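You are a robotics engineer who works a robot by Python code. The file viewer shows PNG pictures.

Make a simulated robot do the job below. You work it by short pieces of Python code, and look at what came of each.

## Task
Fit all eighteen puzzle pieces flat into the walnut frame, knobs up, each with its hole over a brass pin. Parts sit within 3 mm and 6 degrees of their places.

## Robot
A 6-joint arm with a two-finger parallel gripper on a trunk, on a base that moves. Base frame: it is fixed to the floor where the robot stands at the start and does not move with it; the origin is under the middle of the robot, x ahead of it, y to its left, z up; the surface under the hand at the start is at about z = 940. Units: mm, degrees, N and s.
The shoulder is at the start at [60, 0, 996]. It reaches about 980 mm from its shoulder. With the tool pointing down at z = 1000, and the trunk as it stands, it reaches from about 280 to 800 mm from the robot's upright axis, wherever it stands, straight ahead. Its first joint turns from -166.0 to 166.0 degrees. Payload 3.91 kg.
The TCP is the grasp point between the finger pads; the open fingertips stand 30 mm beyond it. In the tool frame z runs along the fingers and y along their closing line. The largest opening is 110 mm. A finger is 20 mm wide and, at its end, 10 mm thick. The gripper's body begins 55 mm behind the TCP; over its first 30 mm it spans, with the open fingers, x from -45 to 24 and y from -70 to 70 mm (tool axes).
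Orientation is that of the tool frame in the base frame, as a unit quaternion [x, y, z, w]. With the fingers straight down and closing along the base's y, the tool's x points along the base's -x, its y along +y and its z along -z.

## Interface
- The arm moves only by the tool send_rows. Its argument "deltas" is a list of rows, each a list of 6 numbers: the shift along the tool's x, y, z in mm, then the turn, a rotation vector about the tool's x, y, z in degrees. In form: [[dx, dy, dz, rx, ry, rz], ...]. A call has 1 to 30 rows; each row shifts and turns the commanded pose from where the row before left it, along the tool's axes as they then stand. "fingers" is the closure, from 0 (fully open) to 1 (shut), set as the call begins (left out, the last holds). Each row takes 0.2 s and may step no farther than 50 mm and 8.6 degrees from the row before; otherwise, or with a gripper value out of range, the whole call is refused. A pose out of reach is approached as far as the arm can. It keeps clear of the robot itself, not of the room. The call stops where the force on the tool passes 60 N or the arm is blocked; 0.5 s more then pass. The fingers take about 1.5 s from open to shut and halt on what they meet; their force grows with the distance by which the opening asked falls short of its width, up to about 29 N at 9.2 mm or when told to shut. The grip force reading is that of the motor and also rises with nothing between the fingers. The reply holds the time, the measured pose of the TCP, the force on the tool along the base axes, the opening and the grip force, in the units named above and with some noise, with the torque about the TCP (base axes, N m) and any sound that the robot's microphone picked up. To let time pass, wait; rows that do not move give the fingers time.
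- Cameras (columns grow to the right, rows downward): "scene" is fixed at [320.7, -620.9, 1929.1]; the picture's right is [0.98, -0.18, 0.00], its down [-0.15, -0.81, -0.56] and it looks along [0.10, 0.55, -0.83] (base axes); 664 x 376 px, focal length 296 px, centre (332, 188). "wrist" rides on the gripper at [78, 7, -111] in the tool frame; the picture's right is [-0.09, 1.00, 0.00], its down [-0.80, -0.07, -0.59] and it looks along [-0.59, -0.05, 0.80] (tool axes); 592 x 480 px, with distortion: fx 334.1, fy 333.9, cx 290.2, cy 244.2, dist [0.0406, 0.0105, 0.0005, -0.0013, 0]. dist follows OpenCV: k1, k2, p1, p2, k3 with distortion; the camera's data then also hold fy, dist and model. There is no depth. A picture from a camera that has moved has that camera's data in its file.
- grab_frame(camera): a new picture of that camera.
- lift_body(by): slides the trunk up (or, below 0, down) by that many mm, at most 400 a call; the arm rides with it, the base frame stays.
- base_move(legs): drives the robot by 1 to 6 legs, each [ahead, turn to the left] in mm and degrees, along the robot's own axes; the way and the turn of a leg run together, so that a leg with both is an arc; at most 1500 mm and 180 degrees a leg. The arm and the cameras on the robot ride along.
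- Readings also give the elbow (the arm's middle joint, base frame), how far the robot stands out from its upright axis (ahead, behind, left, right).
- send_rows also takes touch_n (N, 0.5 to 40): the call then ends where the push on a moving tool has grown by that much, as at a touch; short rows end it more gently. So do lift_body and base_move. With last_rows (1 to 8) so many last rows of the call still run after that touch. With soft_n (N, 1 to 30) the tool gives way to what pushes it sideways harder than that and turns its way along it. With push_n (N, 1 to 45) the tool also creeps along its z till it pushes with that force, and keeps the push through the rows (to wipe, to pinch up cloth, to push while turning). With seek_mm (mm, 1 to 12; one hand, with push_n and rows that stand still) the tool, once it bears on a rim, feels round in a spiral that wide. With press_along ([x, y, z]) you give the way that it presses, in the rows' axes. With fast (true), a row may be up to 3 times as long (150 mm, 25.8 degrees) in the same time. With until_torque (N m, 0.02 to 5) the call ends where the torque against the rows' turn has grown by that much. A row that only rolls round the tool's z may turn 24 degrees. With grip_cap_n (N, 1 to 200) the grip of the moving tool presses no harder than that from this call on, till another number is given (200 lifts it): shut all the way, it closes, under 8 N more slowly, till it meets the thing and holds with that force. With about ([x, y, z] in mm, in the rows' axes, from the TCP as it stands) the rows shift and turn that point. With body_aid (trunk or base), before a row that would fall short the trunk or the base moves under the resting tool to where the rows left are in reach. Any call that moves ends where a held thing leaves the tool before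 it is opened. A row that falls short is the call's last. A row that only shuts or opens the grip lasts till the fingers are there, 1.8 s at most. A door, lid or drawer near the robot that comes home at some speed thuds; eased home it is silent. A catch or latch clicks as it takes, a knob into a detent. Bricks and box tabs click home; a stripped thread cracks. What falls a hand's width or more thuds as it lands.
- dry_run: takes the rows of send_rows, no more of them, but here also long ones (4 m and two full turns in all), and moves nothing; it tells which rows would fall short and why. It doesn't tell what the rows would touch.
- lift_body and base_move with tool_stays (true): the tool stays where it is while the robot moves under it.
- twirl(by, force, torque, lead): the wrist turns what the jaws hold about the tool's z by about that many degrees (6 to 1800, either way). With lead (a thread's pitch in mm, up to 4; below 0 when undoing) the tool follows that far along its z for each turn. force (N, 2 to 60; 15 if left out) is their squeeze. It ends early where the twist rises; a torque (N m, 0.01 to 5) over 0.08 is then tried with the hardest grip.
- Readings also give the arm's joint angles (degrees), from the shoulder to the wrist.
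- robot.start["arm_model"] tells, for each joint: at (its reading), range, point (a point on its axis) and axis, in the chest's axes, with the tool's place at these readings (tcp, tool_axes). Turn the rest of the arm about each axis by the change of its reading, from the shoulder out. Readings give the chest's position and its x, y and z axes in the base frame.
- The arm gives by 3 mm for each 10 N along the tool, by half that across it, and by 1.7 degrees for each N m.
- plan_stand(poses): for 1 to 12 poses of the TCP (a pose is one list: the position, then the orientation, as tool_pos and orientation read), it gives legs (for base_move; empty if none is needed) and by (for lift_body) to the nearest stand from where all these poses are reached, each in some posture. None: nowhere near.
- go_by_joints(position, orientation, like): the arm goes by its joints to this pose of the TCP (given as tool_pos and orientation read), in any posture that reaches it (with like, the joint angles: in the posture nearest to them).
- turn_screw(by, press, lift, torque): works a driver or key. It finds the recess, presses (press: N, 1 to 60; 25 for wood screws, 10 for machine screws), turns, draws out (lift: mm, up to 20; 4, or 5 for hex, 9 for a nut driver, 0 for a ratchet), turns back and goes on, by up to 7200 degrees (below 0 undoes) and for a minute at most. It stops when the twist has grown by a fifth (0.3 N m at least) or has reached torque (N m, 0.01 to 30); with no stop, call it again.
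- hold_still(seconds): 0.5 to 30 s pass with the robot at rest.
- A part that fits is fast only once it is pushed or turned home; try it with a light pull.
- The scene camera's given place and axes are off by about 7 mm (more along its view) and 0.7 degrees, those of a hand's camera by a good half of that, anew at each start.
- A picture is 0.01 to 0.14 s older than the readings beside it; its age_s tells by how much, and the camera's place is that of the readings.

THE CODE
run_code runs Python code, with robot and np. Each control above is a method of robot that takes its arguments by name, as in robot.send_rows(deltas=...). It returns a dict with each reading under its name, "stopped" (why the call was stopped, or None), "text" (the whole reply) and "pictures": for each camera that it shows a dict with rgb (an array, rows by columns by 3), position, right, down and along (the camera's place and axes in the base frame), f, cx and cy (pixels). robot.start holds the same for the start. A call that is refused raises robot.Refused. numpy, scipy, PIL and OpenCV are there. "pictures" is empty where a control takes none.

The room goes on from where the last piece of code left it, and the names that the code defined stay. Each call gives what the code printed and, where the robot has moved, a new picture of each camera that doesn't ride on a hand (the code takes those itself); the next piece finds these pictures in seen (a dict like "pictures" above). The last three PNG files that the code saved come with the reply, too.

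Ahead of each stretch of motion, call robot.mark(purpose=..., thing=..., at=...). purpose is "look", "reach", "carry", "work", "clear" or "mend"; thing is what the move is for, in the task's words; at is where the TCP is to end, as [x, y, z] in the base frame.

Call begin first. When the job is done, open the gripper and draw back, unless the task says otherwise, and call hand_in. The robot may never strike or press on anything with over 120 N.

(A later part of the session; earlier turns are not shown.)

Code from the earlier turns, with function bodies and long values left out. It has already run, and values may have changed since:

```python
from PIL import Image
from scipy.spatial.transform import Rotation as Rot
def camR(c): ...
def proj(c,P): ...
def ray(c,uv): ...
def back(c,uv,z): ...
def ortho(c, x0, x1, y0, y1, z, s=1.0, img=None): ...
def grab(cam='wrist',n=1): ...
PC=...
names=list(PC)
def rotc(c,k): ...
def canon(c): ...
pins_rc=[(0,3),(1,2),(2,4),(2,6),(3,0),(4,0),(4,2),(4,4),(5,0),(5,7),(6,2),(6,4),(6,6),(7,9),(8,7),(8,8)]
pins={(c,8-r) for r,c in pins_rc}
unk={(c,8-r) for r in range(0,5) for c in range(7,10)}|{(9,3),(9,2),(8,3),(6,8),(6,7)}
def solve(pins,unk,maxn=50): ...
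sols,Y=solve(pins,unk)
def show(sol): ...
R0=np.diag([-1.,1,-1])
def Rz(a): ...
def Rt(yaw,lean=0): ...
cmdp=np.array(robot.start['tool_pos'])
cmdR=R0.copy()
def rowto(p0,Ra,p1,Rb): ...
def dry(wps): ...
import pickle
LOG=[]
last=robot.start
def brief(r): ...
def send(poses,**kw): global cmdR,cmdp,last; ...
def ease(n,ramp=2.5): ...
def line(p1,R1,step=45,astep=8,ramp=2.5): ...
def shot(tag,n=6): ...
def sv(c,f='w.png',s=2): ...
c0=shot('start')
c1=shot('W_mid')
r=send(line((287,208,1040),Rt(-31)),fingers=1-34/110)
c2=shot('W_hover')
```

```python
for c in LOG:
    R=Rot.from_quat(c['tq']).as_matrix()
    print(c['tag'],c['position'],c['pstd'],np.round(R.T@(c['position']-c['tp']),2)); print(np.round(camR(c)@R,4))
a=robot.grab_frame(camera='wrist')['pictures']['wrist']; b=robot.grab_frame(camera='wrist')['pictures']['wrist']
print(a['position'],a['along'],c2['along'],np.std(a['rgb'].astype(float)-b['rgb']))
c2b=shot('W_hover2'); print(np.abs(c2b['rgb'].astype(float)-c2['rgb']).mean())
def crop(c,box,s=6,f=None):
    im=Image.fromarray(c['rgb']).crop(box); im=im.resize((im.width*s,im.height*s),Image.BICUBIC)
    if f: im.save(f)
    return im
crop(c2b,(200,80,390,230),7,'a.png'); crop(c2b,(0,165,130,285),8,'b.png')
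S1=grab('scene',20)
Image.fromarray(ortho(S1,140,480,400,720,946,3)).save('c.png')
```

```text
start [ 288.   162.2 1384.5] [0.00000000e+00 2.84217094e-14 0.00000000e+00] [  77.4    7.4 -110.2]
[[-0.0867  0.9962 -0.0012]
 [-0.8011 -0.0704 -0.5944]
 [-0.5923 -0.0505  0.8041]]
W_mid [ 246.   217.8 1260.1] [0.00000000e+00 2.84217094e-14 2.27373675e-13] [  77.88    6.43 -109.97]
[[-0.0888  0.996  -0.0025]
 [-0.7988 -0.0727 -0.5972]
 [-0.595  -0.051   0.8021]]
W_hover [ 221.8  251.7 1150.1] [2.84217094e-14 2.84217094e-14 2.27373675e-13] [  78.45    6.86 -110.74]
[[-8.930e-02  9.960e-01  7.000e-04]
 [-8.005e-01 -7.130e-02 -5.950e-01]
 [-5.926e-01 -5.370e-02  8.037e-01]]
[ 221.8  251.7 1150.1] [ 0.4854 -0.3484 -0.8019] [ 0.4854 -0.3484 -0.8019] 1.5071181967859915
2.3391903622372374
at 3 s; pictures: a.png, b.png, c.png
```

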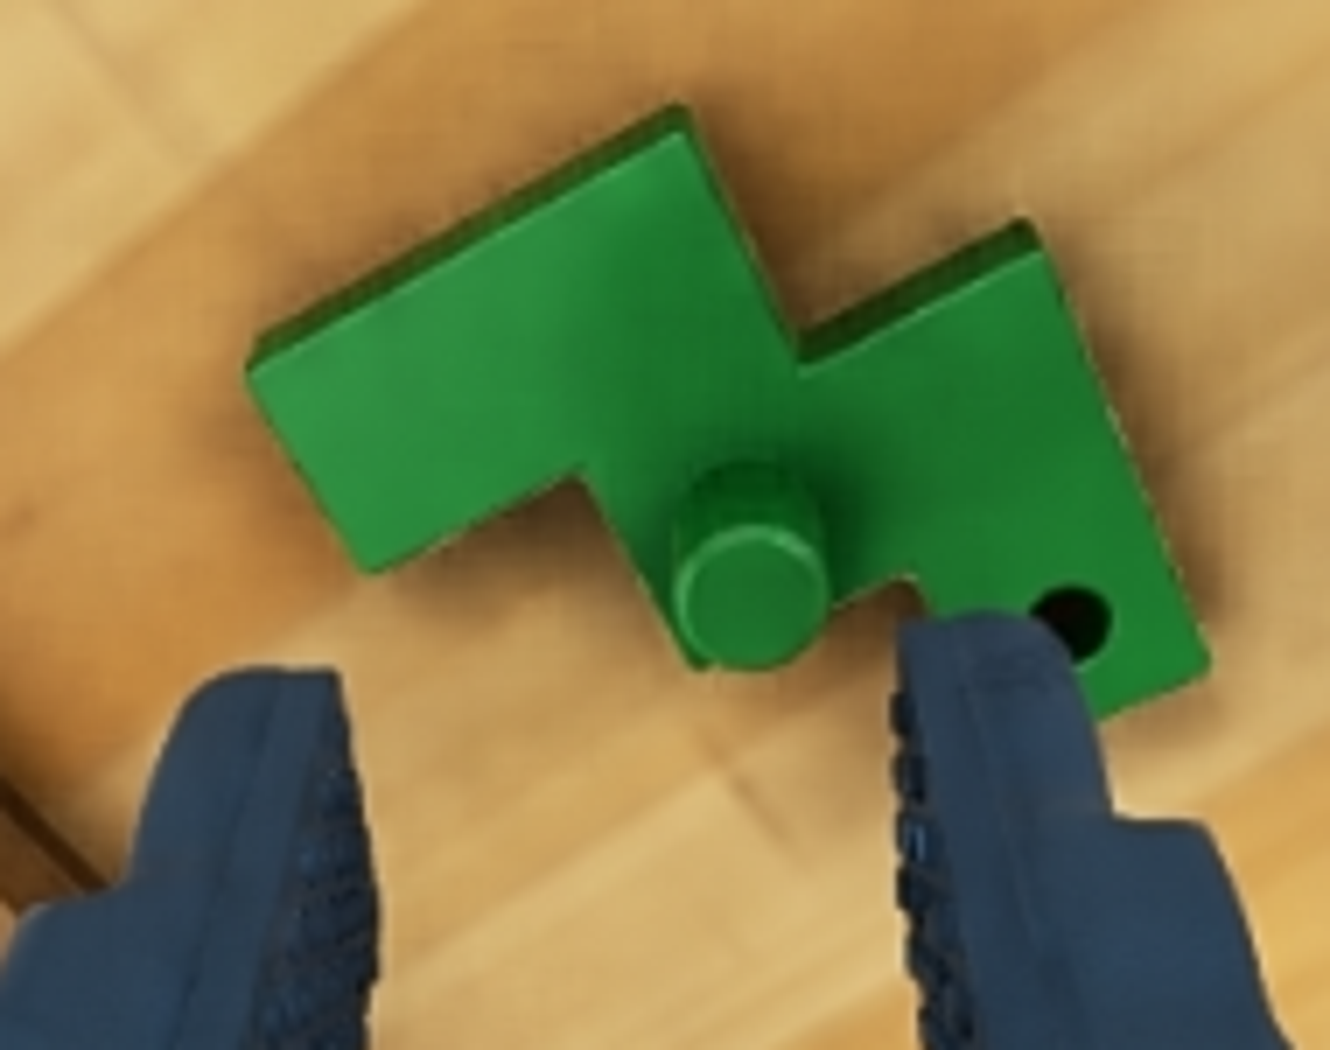

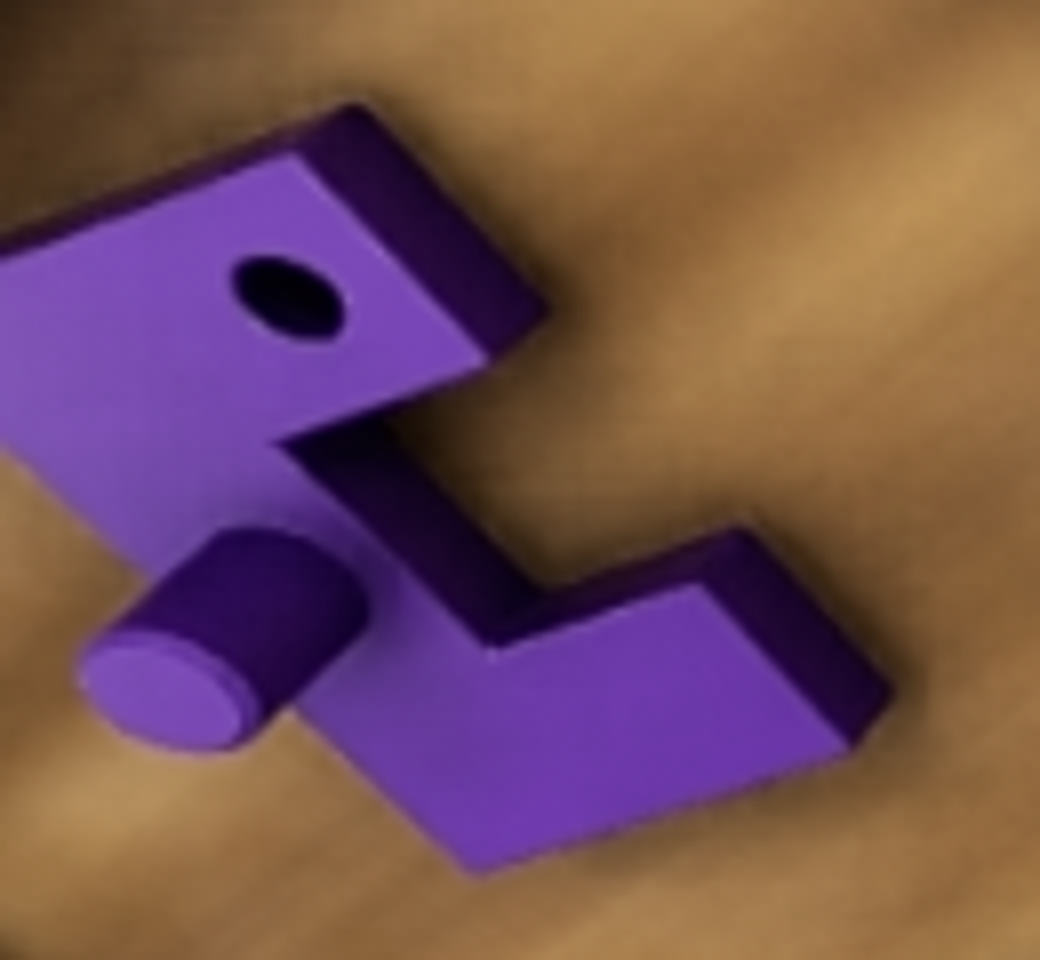

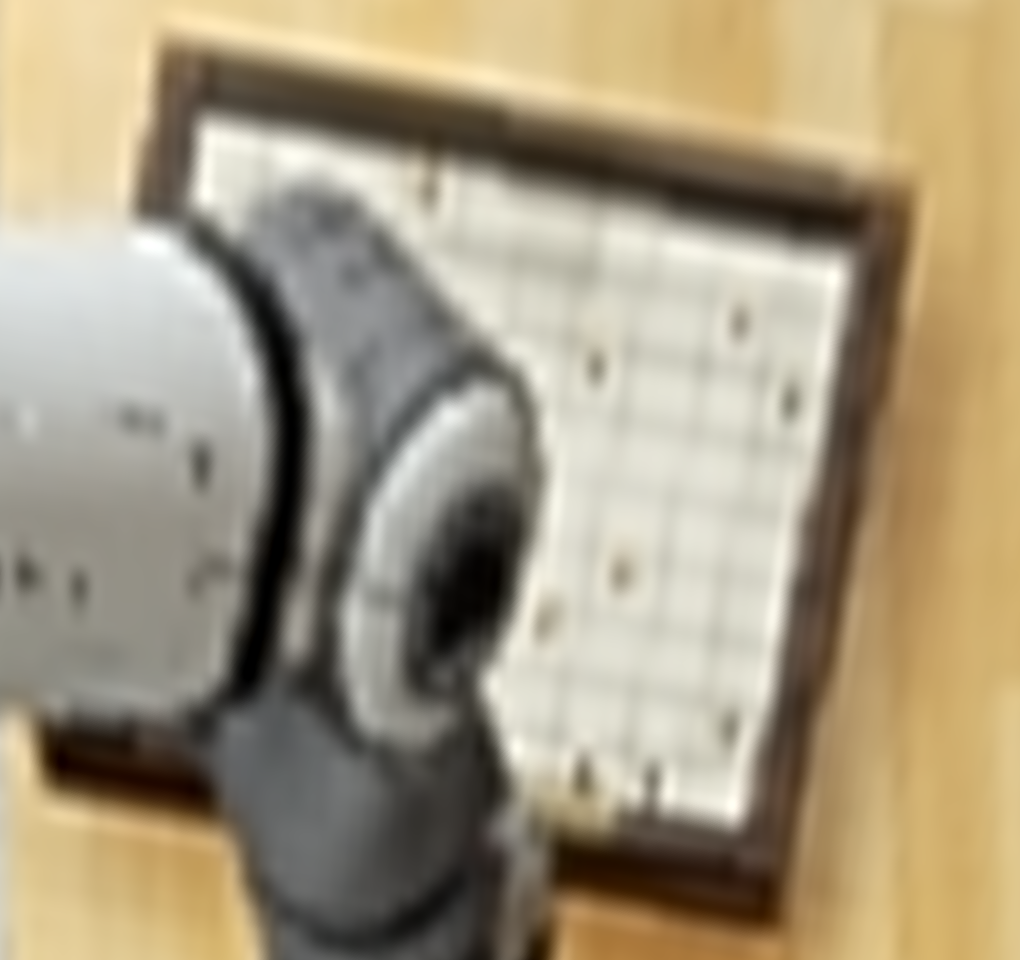

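```python
pins|={(8,7),(9,6)}
sols,Y=solve(pins,set()); print(len(sols)); SOL={r[0]:r[1:] for r in sols[0]}; print(SOL)
MR=camR(c0)@R0; MP=np.array([77.9,6.9,-110.6])   # nominal mount
def toolpose(c):
    R=camR(c).T@MR; return c['position']-R@MP,R
for c in LOG:
    p,R=toolpose(c); print(c['tag'],np.round(p-c['cmdp'],2),np.round(Rot.from_matrix(R@c['cmdR'].T).as_rotvec(degrees=True),3))
src='''
import numpy as np, cv2
from scipy.spatial.transform import Rotation as Rot
from scipy.ndimage import map_coordinates, gaussian_filter1d
from scipy.optimize import least_squares
KI=dict(fx=334.1,fy=333.9,cx=290.2,cy=244.2); DI=(0.0406,0.0105,0.0005,-0.0013)
def pj(q):
    x=q[...,0]/q[...,2]; y=q[...,1]/q[...,2]; k1,k2,p1,p2=DI; r2=x*x+y*y; f=1+k1*r2+k2*r2**2
    return np.stack([KI['fx']*(x*f+2*p1*x*y+p2*(r2+2*x*x))+KI['cx'],KI['fy']*(y*f+p1*(r2+2*y*y)+2*p2*x*y)+KI['cy']],-1)
# edge samples: point = A @ [pitch,inset,thick,rh,rk,hk]; T tangent; N outward normal; kind 0 top edge,1 bottom edge,2 hole,3 knob top,4 knob side
def samples(cells,ns=7):
    A=[];T=[];N=[];K=[]; S=set(cells)
    for (i,j) in cells:
        for (a,b) in((1,0),(-1,0),(0,1),(0,-1)):
            if (i+a,j+b) in S: continue
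            for u in np.linspace(-.36,.36,ns):
                for k in(0,1):
                    M=np.zeros((3,6)); M[:2,0]=(i+a*.5-b*u,j+b*.5+a*u); M[:2,1]=(-a,-b); M[2,2]=-k
                    A.append(M);T.append((-b,a,0));N.append((a,b,0));K.append(k)
    for t in np.arange(0,2*np.pi,np.pi/8):
        a,b=np.cos(t),np.sin(t)
        M=np.zeros((3,6)); M[:2,0]=cells[-1]; M[:2,3]=(a,b); A.append(M);T.append((-b,a,0));N.append((a,b,0));K.append(2)
        M=np.zeros((3,6)); M[:2,4]=(a,b); M[2,5]=1; A.append(M);T.append((-b,a,0));N.append((a,b,0));K.append(3)
    return np.array(A),np.array(T,float),np.array(N,float),np.array(K)
def normals(uvf,P,T,N):
    u=uvf(P); t=uvf(P+.1*T)-u; t/=np.linalg.norm(t,axis=1)[:,None]; n=np.c_[-t[:,1],t[:,0]]
    n*=np.sign(((uvf(P+.1*N)-u)*n).sum(1))[:,None]; return u,n
def profiles(img,u,n,s):
    q=u[:,None,:]+s[None,:,None]*n[:,None,:]
    return cv2.remap(img.astype(np.float32),q[...,0].astype(np.float32),q[...,1].astype(np.float32),cv2.INTER_CUBIC,borderMode=cv2.BORDER_REPLICATE)
def search(img,u,n,rng):
    h=.25; s=np.arange(-rng-2,rng+2.01,h); pr=profiles(img,u,n,s)
    g=gaussian_filter1d(pr,.6/h,axis=1,order=1)/h; g=np.linalg.norm(g,axis=2) if g.ndim==3 else np.abs(g)
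    g=g[:,8:-8]; s=s[8:-8]; k=g.argmax(1); ok=(k>0)&(k<len(s)-1); k=np.clip(k,1,len(s)-2); r=np.arange(len(k))
    a,b,c=g[r,k-1],g[r,k],g[r,k+1]; d=s[k]+h*np.clip(.5*(a-c)/(a-2*b+c-1e-9),-1,1)
    return u+d[:,None]*n,b,ok
'''
exec(src)
G=np.array([22.,.5,10,4,6.5,18])
HE=np.zeros(6)  # true camera = nominal shifted (tool axes) and turned
def cam_in_tool(he=None):
    he=HE if he is None else he
    return MP+he[:3], MR@Rot.from_rotvec(he[3:],degrees=True).as_matrix().T
def cam_world(c,he=None):
    p,R=toolpose(c); cp,cR=cam_in_tool(he); return p+R@cp, cR@R.T
# check finger corners under the nominal mount
cp,cR=cam_in_tool()
for w in(110,34.3):
    print(w,np.round(pj((np.array([[10,-w/2,30],[-10,-w/2,30],[10,w/2,30],[-10,w/2,30]])-cp)@cR.T),1).tolist())
im=Image.new('RGB',(1200,720)); im.paste(crop(c1,(135,170,185,230),12),(0,0)); im.paste(crop(c1,(400,150,450,210),12),(600,0)); im.save('a.png')
```

```text
1
{'blackL': (3, 9, 7), 'redZ': (0, 1, 1), 'blueV': (3, 0, 2), 'orangeZ': (0, 3, 1), 'pinkI': (2, 5, 0), 'greenL': (1, 7, 1), 'pinkY': (3, 9, 2), 'greenW': (2, 1, 5), 'tealF': (0, 3, 5), 'blackF': (1, 4, 3), 'yellowT': (3, 6, 3), 'tealP': (0, 8, 4), 'blueN': (1, 5, 6), 'purpleN': (3, 2, 8), 'redY': (2, 5, 8), 'orangeX': (3, 7, 7), 'purpleU': (0, 7, 5), 'yellowP': (3, 0, 6)}
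start [ 0.5  0.5 -0.4] [0. 0. 0.]
W_mid [-1.68  0.78 -0.15] [-0.233 -0.174  0.047]
W_hover [-1.47 -2.34 -0.2 ] [-0.066 -0.221  0.11 ]
W_hover2 [-1.47 -2.34 -0.2 ] [-0.066 -0.221  0.11 ]
110 [[169.7, 190.8], [181.9, 226.7], [409.6, 171.7], [404.3, 210.1]]
34.3 [[250.6, 184.7], [257.0, 221.2], [325.1, 178.7], [326.0, 216.0]]
at 3 s; pictures: a.png
```

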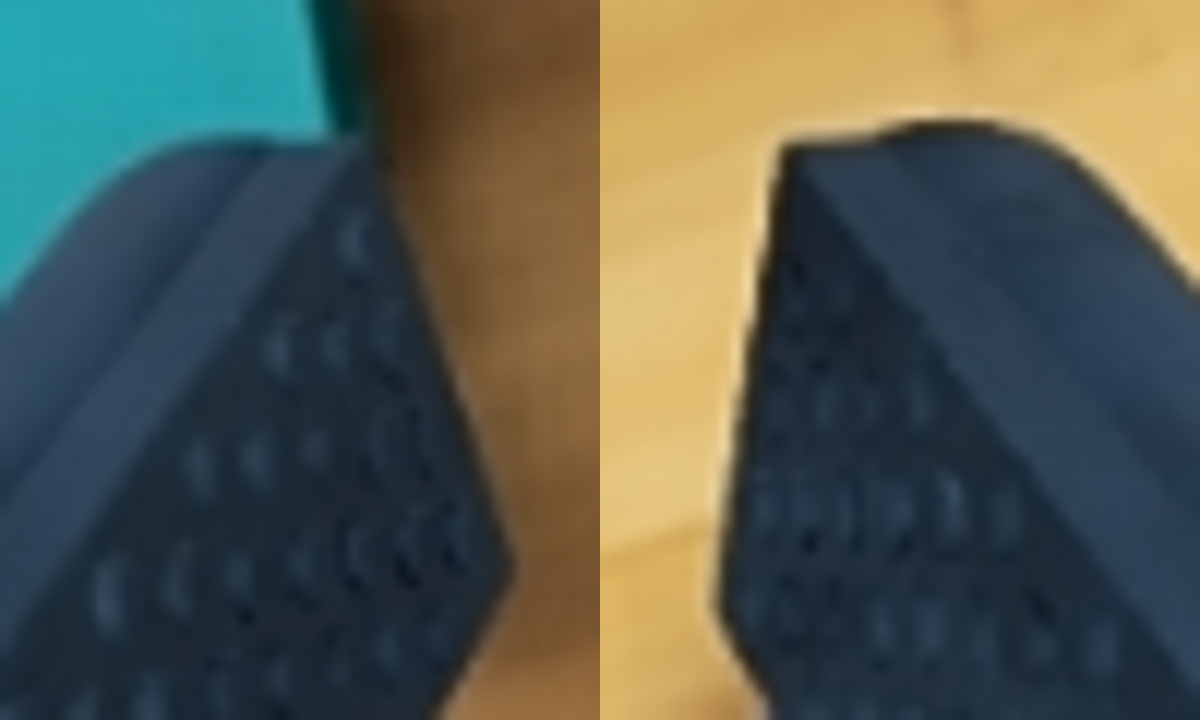

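```python
HE=np.array([-5.,0,1,0,0,0])
def occl(c):
    cp,cR=cam_in_tool(); m=np.zeros((480,592),np.uint8); w=c['w']/2
    for s in(-1,1):
        for (y0,y1,z0,z1,xh) in((0,11.5,-5,30.3,10.3),(0,18,-55,6,11)):
            P=np.array([(x,s*(w+y),z) for x in(-xh,xh) for y in(y0,y1) for z in(z0,z1)])
            cv2.fillConvexPoly(m,cv2.convexHull(pj((P-cp)@cR.T).round().astype(np.int32)),1)
    cv2.fillPoly(m,[np.array([(0,293),(592,258),(592,480),(0,480)])],1)
    m[:2]=1;m[:,:2]=1;m[:,-2:]=1
    return cv2.dilate(m,np.ones((7,7),np.uint8))
SM={n:samples(PC[n][1]) for n in names}
def inside(cells,xy,g):
    ij=np.round(xy/g[0]).astype(int); o=np.zeros(xy.shape[:-1],bool)
    for (i,j) in cells: o|=(ij[...,0]==i)&(ij[...,1]==j)
    return o
def visible(n,C,uvf,m,g):
    # C: camera in the piece's frame
    A,T,N,K=SM[n]; P=A@g; D=C-P; u,nn=normals(uvf,P,T,N)
    ui=u.round().astype(int); ok=(ui[:,0]>=0)&(ui[:,0]<592)&(ui[:,1]>=0)&(ui[:,1]<480)
    ok[ok]=m[ui[ok,1],ui[ok,0]]==0
    facing=(D*N).sum(1)>0
    Po=P.copy(); Po[:,2]=np.where(K==0,-g[2],0); wall=np.abs(((uvf(Po)-u)*nn).sum(1))
    ok&=~((K==1)&~facing); ok&=~((K<=1)&facing&(wall<3.0)&~((K==1)&(wall<.7)))
    Q=P+D*((0-P[:,2])/D[:,2])[:,None]
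    ok&=~((K==1)&(inside(PC[n][1],Q[:,:2]+1.2*N[:,:2],g)|inside(PC[n][1],Q[:,:2]+1.2*N[:,:2]+2*D[:,:2]/np.linalg.norm(D[:,:2],axis=1)[:,None],g)))
    for h in np.linspace(0,g[5],6):
        Q=P+D*((h-P[:,2])/D[:,2])[:,None]; ok&=~((K<3)&(np.linalg.norm(Q[:,:2],axis=1)<g[4]+1.8))
    lim=np.where((K<=1)&facing&(wall>=3),wall/2,9)
    return ok,u,nn,lim
def uvfun(cp,cR,p,R): return lambda P: pj((P@R.T+p-cp)@cR.T)
def coarse(c,n,cp,cR,p,R,rad=12,da=8):
    img=cv2.GaussianBlur(c['rgb'].astype(np.float32),(0,0),1.0); gx=cv2.Sobel(img,cv2.CV_32F,1,0)/8; gy=cv2.Sobel(img,cv2.CV_32F,0,1)/8
    m=occl(c); gx[m>0]=0; gy[m>0]=0; best=(-1,)
    d=np.arange(-rad,rad+.1,.7); DX=np.array([(a,b,0) for a in d for b in d])@R.T
    for a in np.arange(-da,da+.1,1.3):
        Q=R@Rz(a); f=uvfun(cp,cR,p,Q); ok,u,nn,_=visible(n,Q.T@(cp-p),f,m*0,G)
        if ok.sum()<5: continue
        P=(SM[n][0]@G)[ok]@Q.T+p; uv=pj((P[None]+DX[:,None]-cp)@cR.T).astype(np.float32)
        e=cv2.remap(gx,uv[...,0],uv[...,1],1)*nn[ok,0][None,:,None]+cv2.remap(gy,uv[...,0],uv[...,1],1)*nn[ok,1][None,:,None]
        sc=np.sqrt(np.linalg.norm(e,axis=2)).sum(1); k=sc.argmax()
        if sc[k]>best[0]: best=(sc[k],p+DX[k],Q)
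    return best[1],best[2]
def measure(c,n,cp,cR,p,R,rng=2.5,g=None):
    g=G if g is None else g
    ok,u,nn,lim=visible(n,R.T@(cp-p),uvfun(cp,cR,p,R),occl(c),g); idx=np.where(ok)[0]
    if len(idx)==0: return idx,np.zeros((0,2)),np.zeros((0,2))
    e,b,o=search(c['rgb'],u[idx],nn[idx],rng); e2,b2,o2=search(c['rgb'],u[idx],nn[idx],1.5)
    s=lim[idx]<rng; e[s]=e2[s]; b[s]=b2[s]; o[s]=o2[s]; o&=b>6
    return idx[o],e[o],nn[idx][o]
def yawof(R): return np.degrees(np.arctan2(R[1,0],R[0,0]))
def overlay(c,items,s=5,pad=20,f=None):
    U=[]; 
    for n,cp,cR,p,R in items:
        ok,u,nn,_=visible(n,R.T@(cp-p),uvfun(cp,cR,p,R),occl(c),G); U.append(u[ok])
    U=np.vstack(U); x0,y0=np.maximum(U.min(0)-pad,0).astype(int); x1,y1=np.minimum(U.max(0)+pad,(592,480)).astype(int)
    im=np.array(crop(c,(x0,y0,x1,y1),s))
    for a,b in U: cv2.circle(im,(int(round((a-x0+.5)*s-.5)),int(round((b-y0+.5)*s-.5))),1,(255,255,255),-1)
    if f: Image.fromarray(im).save(f)
    return im
views=[c0,c1,c2b]
init={'greenW':(287,208,950),'purpleU':(227,30,953),'tealP':(340,22,953),'blueV':(515,265,950),'orangeX':(606,50,950),'blueN':(487,-20,953)}
obs=[(0,'greenW'),(1,'greenW'),(2,'greenW'),(1,'purpleU'),(2,'purpleU'),(0,'tealP'),(1,'tealP'),(0,'blueV'),(1,'blueV'),(0,'orangeX')]
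loc={}
for v,n in obs:
    cp,cR=cam_world(views[v]); p,R=coarse(views[v],n,cp,cR,np.array(init[n],float),Rz(PC[n][0]),rad=16); loc[v,n]=(p,R); print(v,n,p.round(1),round(yawof(R),1))
for v,f in enumerate('abc'): overlay(views[v],[(n,*cam_world(views[v]),*loc[vv,n]) for vv,n in obs if vv==v],3,f=f+'.png')
```

```text
0 greenW [297.3 214.3 950. ] -11.8
1 greenW [298.4 212.  950. ] -7.9
2 greenW [296.8 210.8 950. ] -7.9
1 purpleU [236.6  24.8 953. ] -15.5
2 purpleU [234.1  23.3 953. ] -18.1
0 tealP [350.1  25.1 953. ] -26.5
1 tealP [349.8  22.9 953. ] -26.5
0 blueV [525.3 266.5 950. ] 44.6
1 blueV [525.7 268.1 950. ] 51.1
0 orangeX [614.8  51.2 950. ] 51.8
at 3 s; pictures: a.png, b.png, c.png
```

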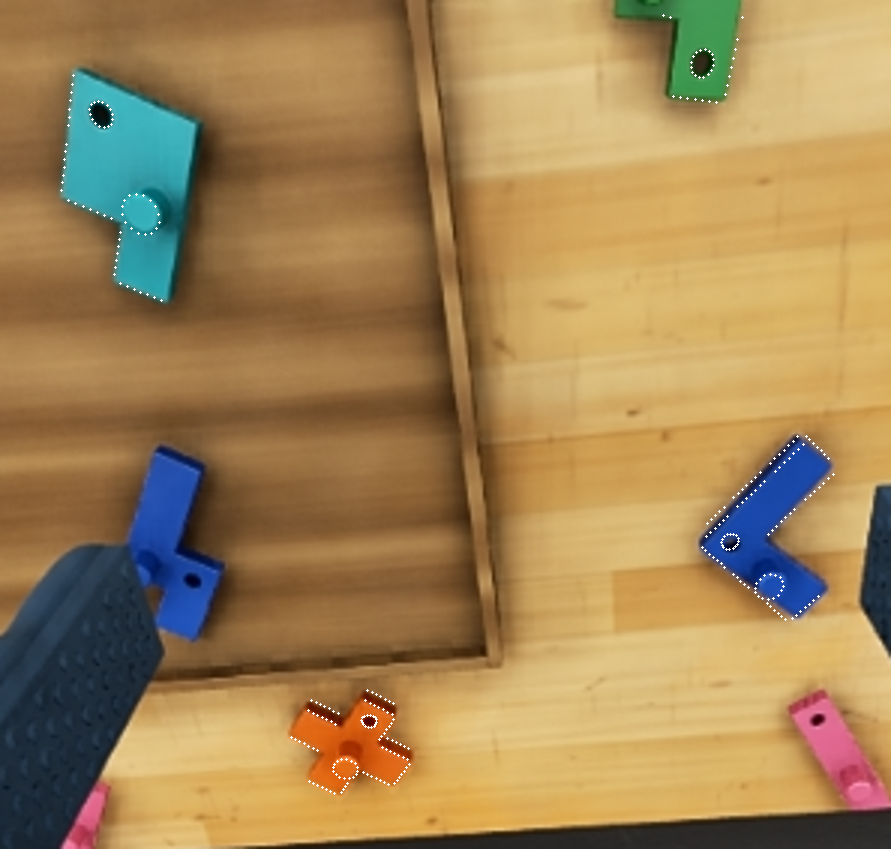

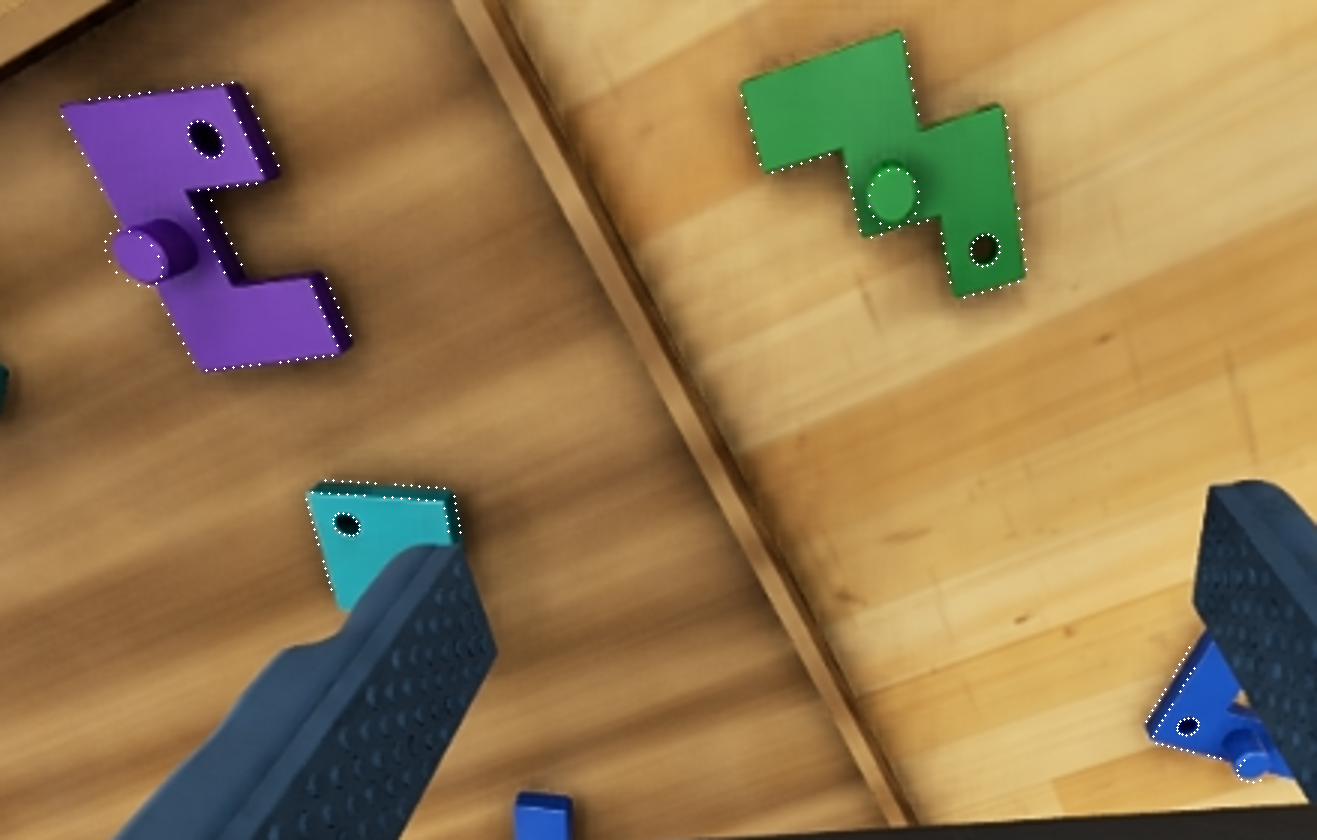

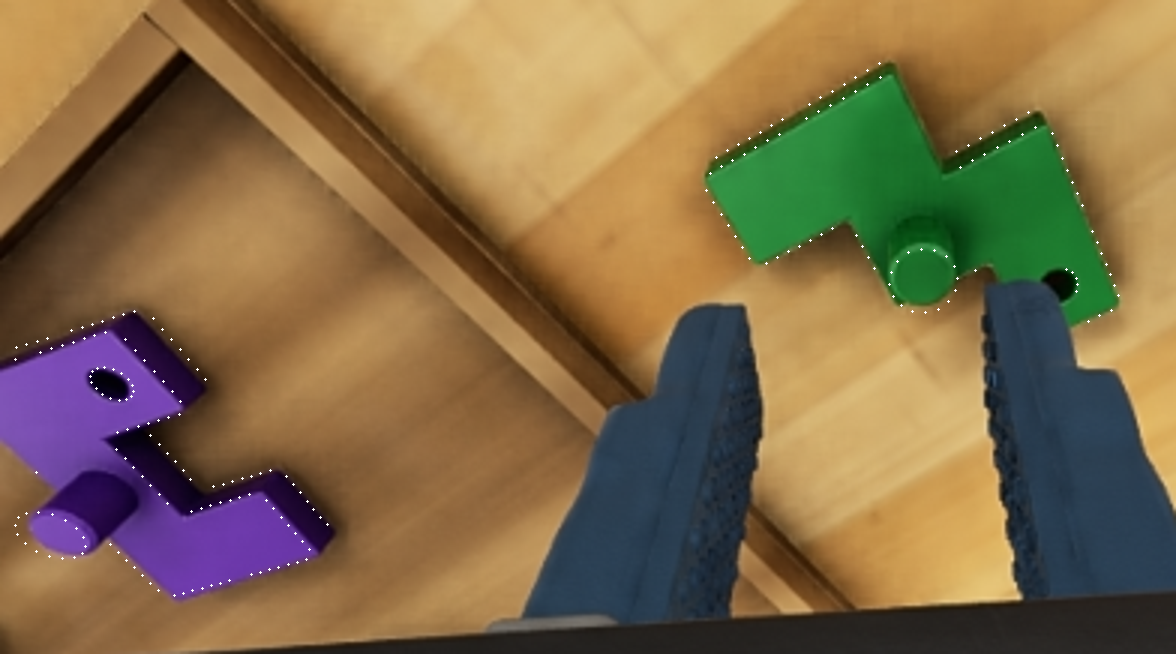

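```python
def refine(c,n,cp,cR,p,R,free=(0,1,5),its=(3,2.5,2,1.5),prior=None):
    free=list(free); p0,Rb=p.copy(),R.copy(); x=np.zeros(len(free))
    def pose(x):
        d=np.zeros(6); d[free]=x; return p0+Rb@d[:3],Rb@Rot.from_rotvec(d[3:],degrees=True).as_matrix()
    for rng in its:
        idx,e,nn=measure(c,n,cp,cR,p,R,rng); P=(SM[n][0]@G)[idx]; wt=np.array([1,.5,1,.4])[SM[n][3][idx]]
        def res(x):
            r=((uvfun(cp,cR,*pose(x))(P)-e)*nn).sum(1)*wt
            return r if prior is None else np.r_[r,x*prior]
        s=least_squares(res,x,loss='soft_l1',f_scale=.3); x=s.x; p,R=pose(x)
    return p,R,(len(idx),round(float(np.sqrt(np.mean(s.fun**2))),2))
G=np.array([22.,.8,9,3.5,6.2,16])
for v,n in obs:
    cp,cR=cam_world(views[v]); p,R=coarse(views[v],n,cp,cR,*loc[v,n],rad=4,da=6.5); p,R,q=refine(views[v],n,cp,cR,p,R); loc[v,n]=(p,R); print(v,n,p.round(1),round(yawof(R),1),q)
FC=[(110,10,-1,(165.2,181.2)),(110,-10,-1,(177.4,217.0)),(110,10,1,(414.5,161.6)),(110,-10,1,(409.1,200.5)),(34.2,10,-1,(247.8,175.5)),(34.2,10,1,(327.6,168.4))]
def fingres(he,pad,xh):
    cp,cR=cam_in_tool(he); return np.concatenate([pj((np.array([x/10*xh,s*(w/2+pad),30])-cp)@cR.T)-uv for w,x,s,uv in FC])
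ON=sorted({n for v,n in obs}); tray={'purpleU','tealP','blueN','tealF','yellowT','yellowP'}
x=np.r_[HE,G,950,953,.5,9.7,np.concatenate([[*loc[[o for o in obs if o[1]==n][-1]][0][:2],yawof(loc[[o for o in obs if o[1]==n][-1]][1])] for n in ON])]
def ppose(x,n):
    k=16+3*ON.index(n); return np.array([x[k],x[k+1],x[13 if n in tray else 12]]),Rz(x[k+2])
for it in range(4):
    ms={o:measure(views[o[0]],o[1],*cam_world(views[o[0]]),*loc[o],2) for o in obs}
    def res(x):
        r=[fingres(x[:6],x[14],x[15]),x[:3]/4*.3,x[3:6]/.4*.3,[(x[15]-10)*.5]]
        for (v,n),(idx,e,nn) in ms.items():
            r.append(((uvfun(*cam_world(views[v],x[:6]),*ppose(x,n))((SM[n][0]@x[6:12])[idx])-e)*nn).sum(1))
        return np.concatenate(r)
    s=least_squares(res,x,loss='soft_l1',f_scale=.3); x=s.x; HE=x[:6].copy(); G=x[6:12].copy()
    for o in obs: loc[o]=ppose(x,o[1])
    print(np.round(x[:16],2),np.sqrt(np.mean(s.fun**2)))
print(np.round(np.sqrt(np.diag(np.linalg.inv(s.jac.T@s.jac)))[:16]*.3,2)); print(s.fun[:12].round(2)); print({n:(ppose(x,n)[0].round(1),round(yawof(ppose(x,n)[1]),1)) for n in ON})
for v,f in enumerate('abc'): overlay(views[v],[(n,*cam_world(views[v]),*loc[vv,n]) for vv,n in obs if vv==v],3,f=f+'.png')
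```

```text
0 greenW [299.2 212.4 950. ] -7.5 (37, 0.52)
1 greenW [298.1 211.7 950. ] -8.0 (94, 0.41)
2 greenW [296.7 210.8 950. ] -8.0 (96, 0.27)
1 purpleU [236.7  25.1 953. ] -15.3 (123, 0.29)
2 purpleU [235.4  23.3 953. ] -15.5 (115, 0.31)
0 tealP [350.2  24.8 953. ] -26.6 (66, 0.22)
1 tealP [349.8  23.3 953. ] -26.5 (63, 0.24)
0 blueV [526.  268.6 950. ] 49.3 (69, 0.26)
1 blueV [525.6 267.4 950. ] 49.4 (57, 0.16)
0 orangeX [615.2  51.8 950. ] 52.5 (113, 0.18)
[-6.9400e+00  6.7000e-01 -2.4000e-01  4.2000e-01  6.4000e-01 -4.0000e-02
  2.1850e+01  6.5000e-01  9.0800e+00  3.8000e+00  6.3800e+00  1.5480e+01
  9.5045e+02  9.5586e+02  8.9000e-01  9.5800e+00] 0.36854228473717504
[-6.9400e+00  6.2000e-01 -2.9000e-01  4.1000e-01  6.5000e-01 -5.0000e-02
  2.1840e+01  6.5000e-01  9.0800e+00  3.8100e+00  6.4100e+00  1.5440e+01
  9.5060e+02  9.5591e+02  9.1000e-01  9.5800e+00] 0.3650304480666051
[-6.9100e+00  6.2000e-01 -3.3000e-01  4.1000e-01  6.4000e-01 -6.0000e-02
  2.1840e+01  6.5000e-01  9.0800e+00  3.8100e+00  6.4100e+00  1.5440e+01
  9.5060e+02  9.5594e+02  9.2000e-01  9.5800e+00] 0.3708009887373855
[-6.9300e+00  6.2000e-01 -3.1000e-01  4.1000e-01  6.5000e-01 -5.0000e-02
  2.1840e+01  6.5000e-01  9.0800e+00  3.8100e+00  6.4100e+00  1.5430e+01
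  9.5060e+02  9.5592e+02  9.1000e-01  9.5800e+00] 0.3702306168338206
[0.25 0.19 0.44 0.04 0.03 0.07 0.03 0.02 0.07 0.03 0.03 0.07 0.54 0.41
 0.15 0.08]
[-0.07 -0.12 -0.14  0.06 -0.04  0.14 -0.16  0.01 -0.13 -0.46 -0.07  0.46]
{'blueV': (array([521.4, 266. , 950.6]), np.float64(49.3)), 'greenW': (array([296. , 210.5, 950.6]), np.float64(-7.9)), 'orangeX': (array([610.7,  50.1, 950.6]), np.float64(52.8)), 'purpleU': (array([235. ,  24.6, 955.9]), np.float64(-14.8)), 'tealP': (array([347.3,  23.1, 955.9]), np.float64(-26.5))}
at 3 s; pictures: a.png, b.png, c.png
```

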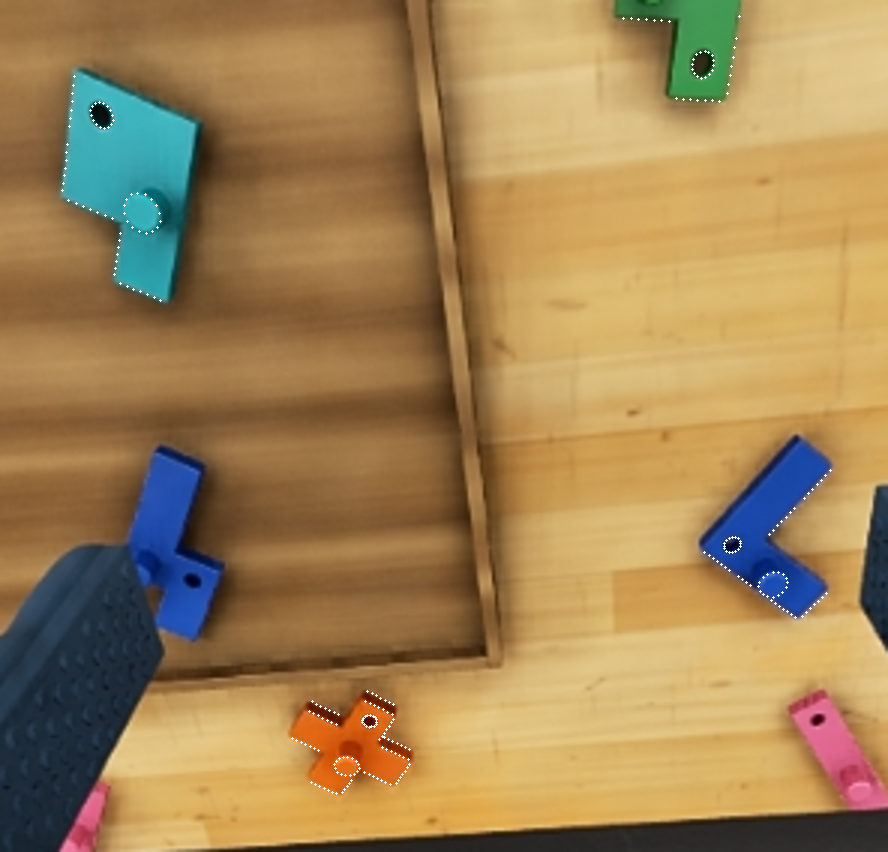

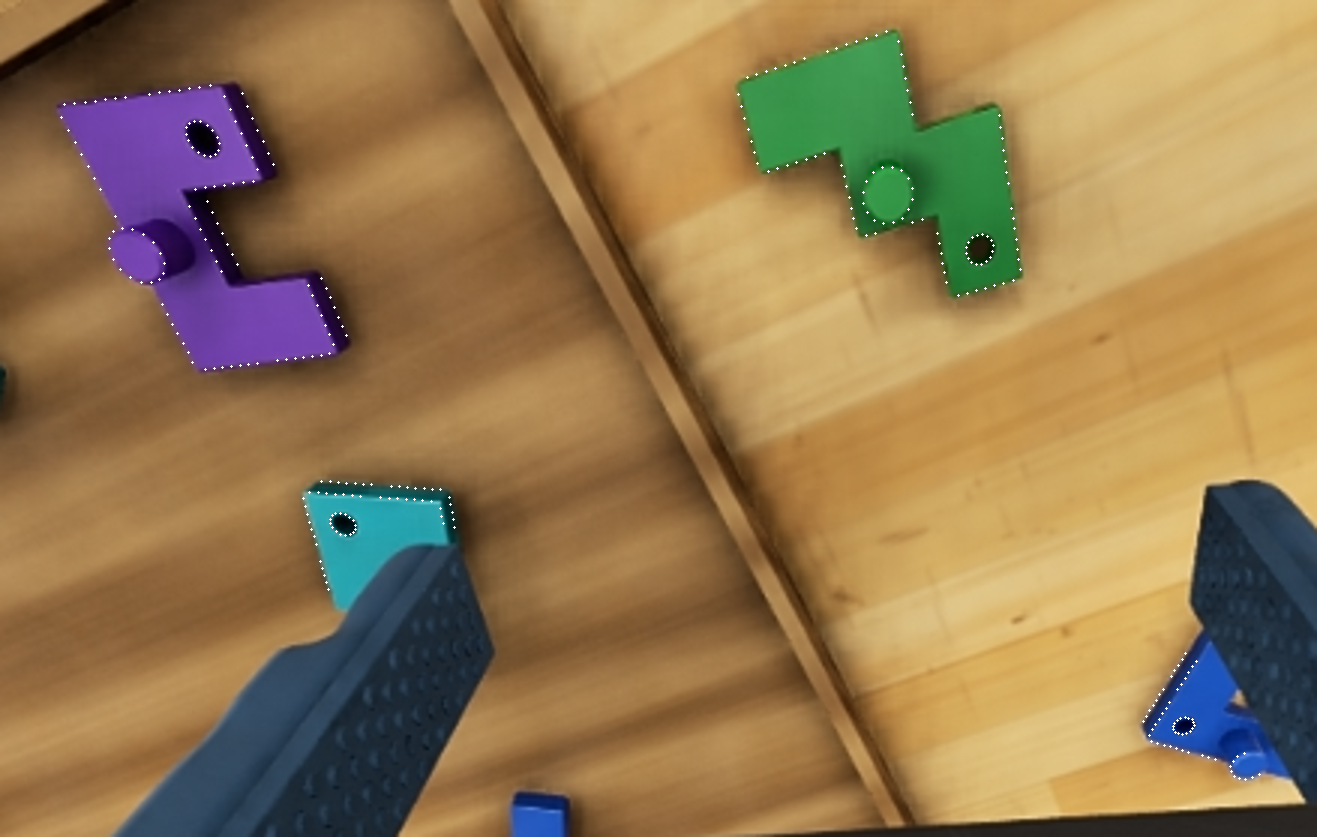

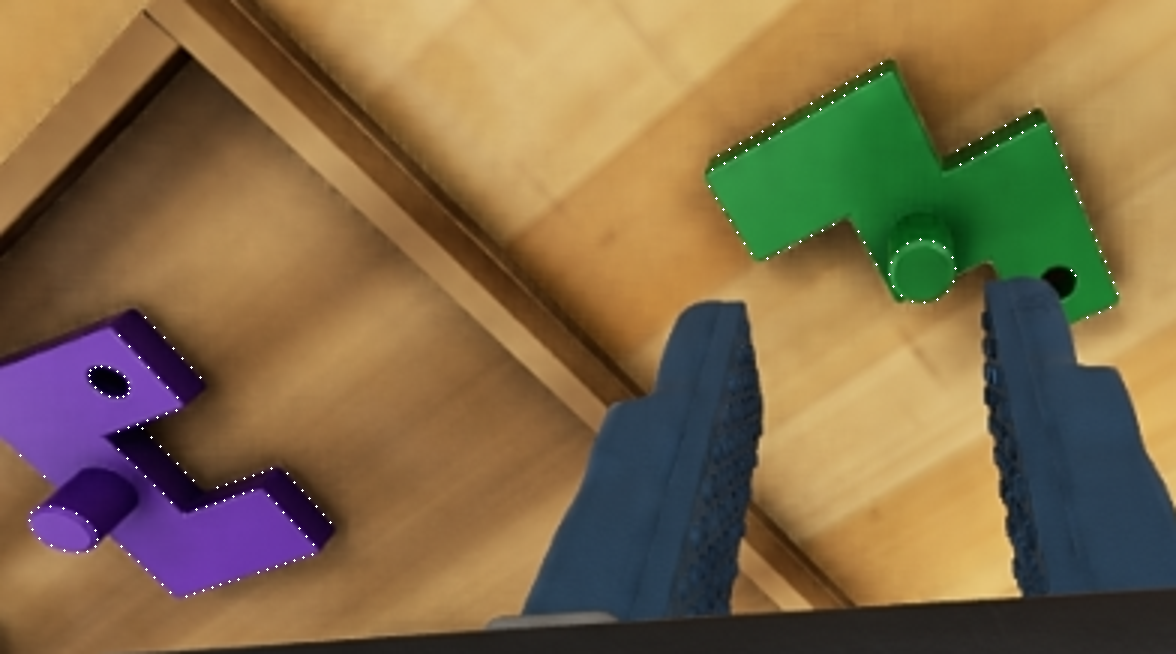

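```python
def approach(p1,R1,n=5,lat=0.6,ramp=2.0):
    # down to p1; the sideways part and the turn are done in the first part
    p1=np.array(p1,float); rv=Rot.from_matrix(R1@cmdR.T).as_rotvec(); out=[]
    for u in ease(n,ramp):
        v=min(1,u/lat); v=1-(1-v)**2
        out.append((np.r_[cmdp[:2]+(p1-cmdp)[:2]*v,cmdp[2]+(p1-cmdp)[2]*u],Rot.from_rotvec(rv*v).as_matrix()@cmdR))
    return out
def perr(c):
    p,R=toolpose(c); return np.round(p-c['cmdp'],2),np.round(Rot.from_matrix(R@c['cmdR'].T).as_rotvec(degrees=True),2)
p,R=toolpose(c2b); tgt=np.array([296.2,210.5,983.5])
robot.mark(purpose='reach',thing='green W puzzle piece',at=tgt.tolist())
r=send(approach(cmdp+tgt-p,cmdR,4))
c3=shot('W_pre'); print(perr(c3),toolpose(c3)[0]); sv(c3)
cp,cR=cam_world(c3); pp,PR=coarse(c3,'greenW',cp,cR,*loc[2,'greenW'],rad=5,da=3); 
for fr in((0,1,5),(0,1,2,5),range(6)):
    a,b,q=refine(c3,'greenW',cp,cR,pp,PR,free=fr); print(a.round(2),Rot.from_matrix(b).as_euler('xyz',degrees=True).round(2),q)
```

```text
t 4.1 pos [298.3, 212.4, 983.8] F [0.0, -0.9, -1.0] T [-0.05, 0.02, 0.01] w 34.4 0.0 q [-41.7, -3.9, 0.0, 133.8, 0.0, 50.0, 72.7] stop None []
   err [ 0.63 -0.44  0.1 ] [0.   0.   0.04]
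(array([-0.46, -1.15, -0.84]), array([-0.06, -0.01, -0.05])) [297.20219507 211.69166805 982.86198574]
[295.46 211.04 950.6 ] [ 0.    0.   -7.68] (88, 0.41)
[295.8  210.52 949.08] [ 0.    0.   -7.84] (86, 0.3)
[295.67 210.66 949.01] [ 0.82  1.8  -7.79] (83, 0.24)
at 4 s; pictures: scene, w.png
```

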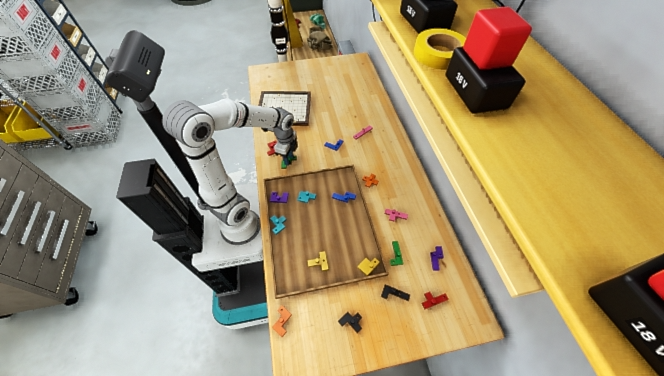

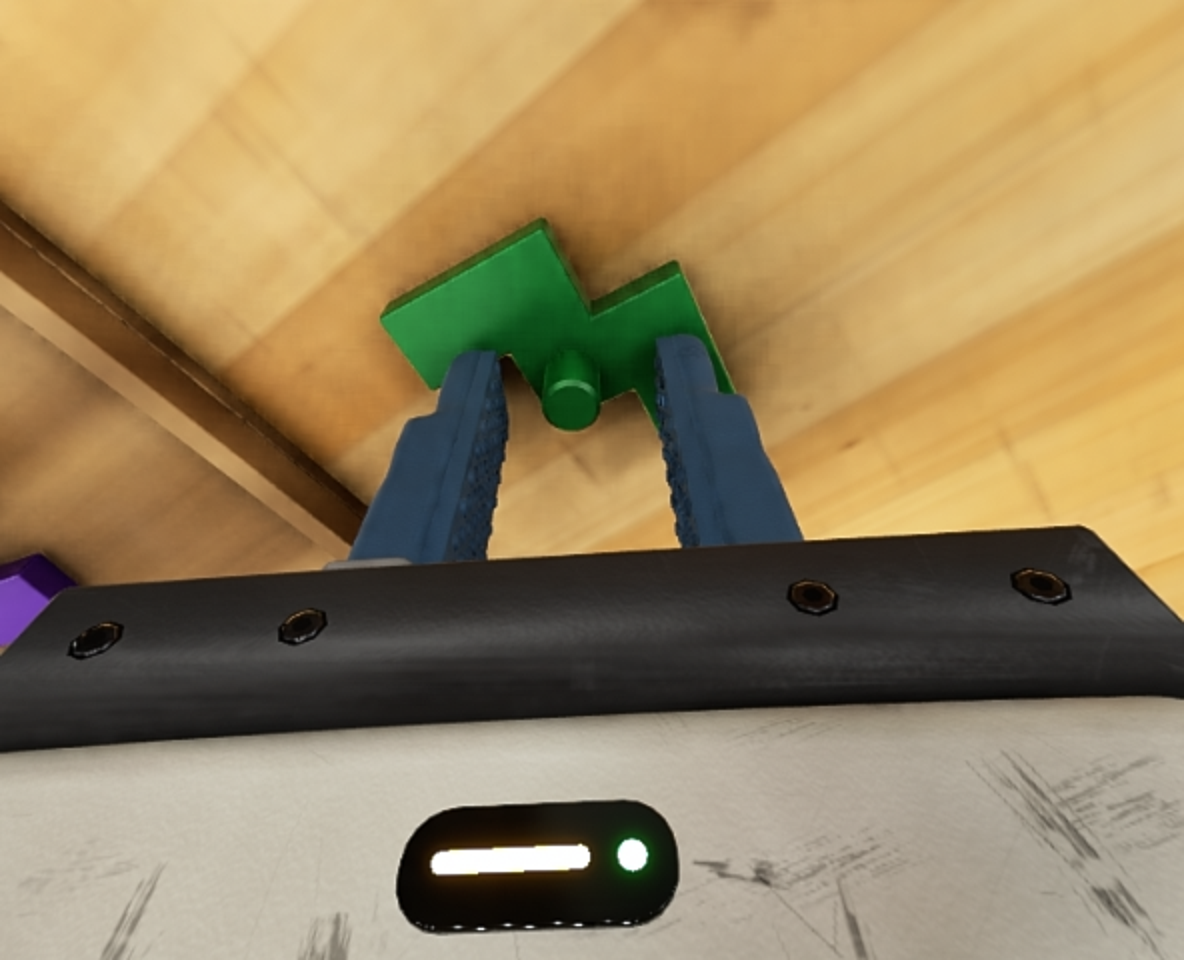

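```python
r=send([(cmdp,cmdR)],fingers=1.0)
c4=shot('W_grip'); print(perr(c4),toolpose(c4)[0]); 
cp,cR=cam_world(c4); pp,PR=coarse(c4,'greenW',cp,cR,np.array([296,211,949.]),Rz(-8),rad=5,da=5); 
for fr in((0,1,5),(0,1,2,5),range(6)):
    a,b,q=refine(c4,'greenW',cp,cR,pp,PR,free=fr); print(a.round(2),Rot.from_matrix(b).as_euler('xyz',degrees=True).round(2),q)
overlay(c4,[('greenW',cp,cR,a,b)],6,f='w.png')
AM=robot.start['arm_model']; JI=[0,1,3,4,5,6]; Q0=np.array(AM['at'])[JI]; JP=np.array(AM['point'])[JI]; JA=np.array(AM['axis'])[JI]; JA/=np.linalg.norm(JA,axis=1)[:,None]
CH=np.array([0.3,1.2,994.9])
def fk(q):
    p=np.array(AM['tcp']); R=R0.copy()
    for j in range(5,-1,-1):
        M=Rot.from_rotvec(JA[j]*(q[j]-Q0[j]),degrees=True).as_matrix(); p=JP[j]+M@(p-JP[j]); R=M@R
    return p+CH,R
def ik(p,R,q=None):
    if q is None:
        az=np.degrees(np.arctan2(p[1]-CH[1],p[0]-60-CH[0])); q=np.array([-az,20,90,0,70,(az-yawof(R@R0)+180)%360-180])
    def res(q):
        a,b=fk(q); return np.r_[a-p,Rot.from_matrix(b@R.T).as_rotvec()*300]
    s=least_squares(res,q,method='lm'); return s.x,np.linalg.norm(s.fun)
for c in LOG:
    a=ik(*toolpose(c))[0]; b=ik(c['cmdp'],c['cmdR'])[0]; print(c['tag'],a.round(2),(a-b).round(2))
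```

```text
t 4.9 pos [298.3, 212.3, 984.0] F [0.1, 0.2, -0.2] T [0.01, 0.02, 0.01] w 11.7 28.9 q [-41.7, -3.9, 0.0, 133.8, 0.0, 50.1, 72.7] stop None []
   err [ 0.63 -0.54  0.3 ] [0.   0.   0.04]
(array([-0.46, -1.26, -0.64]), array([-0.06, -0.01, -0.05])) [297.2010824  211.58570455 983.06384266]
[296.6  211.98 949.  ] [ 0.    0.   -7.36] (91, 0.33)
[296.59 211.98 949.  ] [ 0.    0.   -7.36] (91, 0.33)
[296.54 212.14 949.18] [-0.57  0.75 -7.65] (92, 0.29)
start [-26.77  -8.31  91.31   0.    96.99  26.78] [-0.04  0.08 -0.01 -0.   -0.07  0.04]
W_mid [-35.92 -12.86 114.64  -0.3   78.2   53.94] [-0.48 -0.13  0.14 -0.3  -0.01  0.49]
W_hover [-42.37 -10.6  130.28  -0.24  60.2   73.39] [ 0.01 -0.45  0.43 -0.23 -0.11 -0.  ]
W_hover2 [-42.37 -10.6  130.28  -0.24  60.2   73.39] [ 0.01 -0.45  0.43 -0.23 -0.11 -0.  ]
W_pre [-4.1660e+01 -4.0800e+00  1.3407e+02 -8.0000e-02  5.0030e+01  7.2780e+01] [ 0.07 -0.06  0.22 -0.07 -0.13  0.03]
W_grip [-4.1650e+01 -4.1100e+00  1.3406e+02 -8.0000e-02  5.0070e+01  7.2770e+01] [ 0.08 -0.09  0.21 -0.07 -0.09  0.02]
at 5 s; pictures: scene, w.png
```

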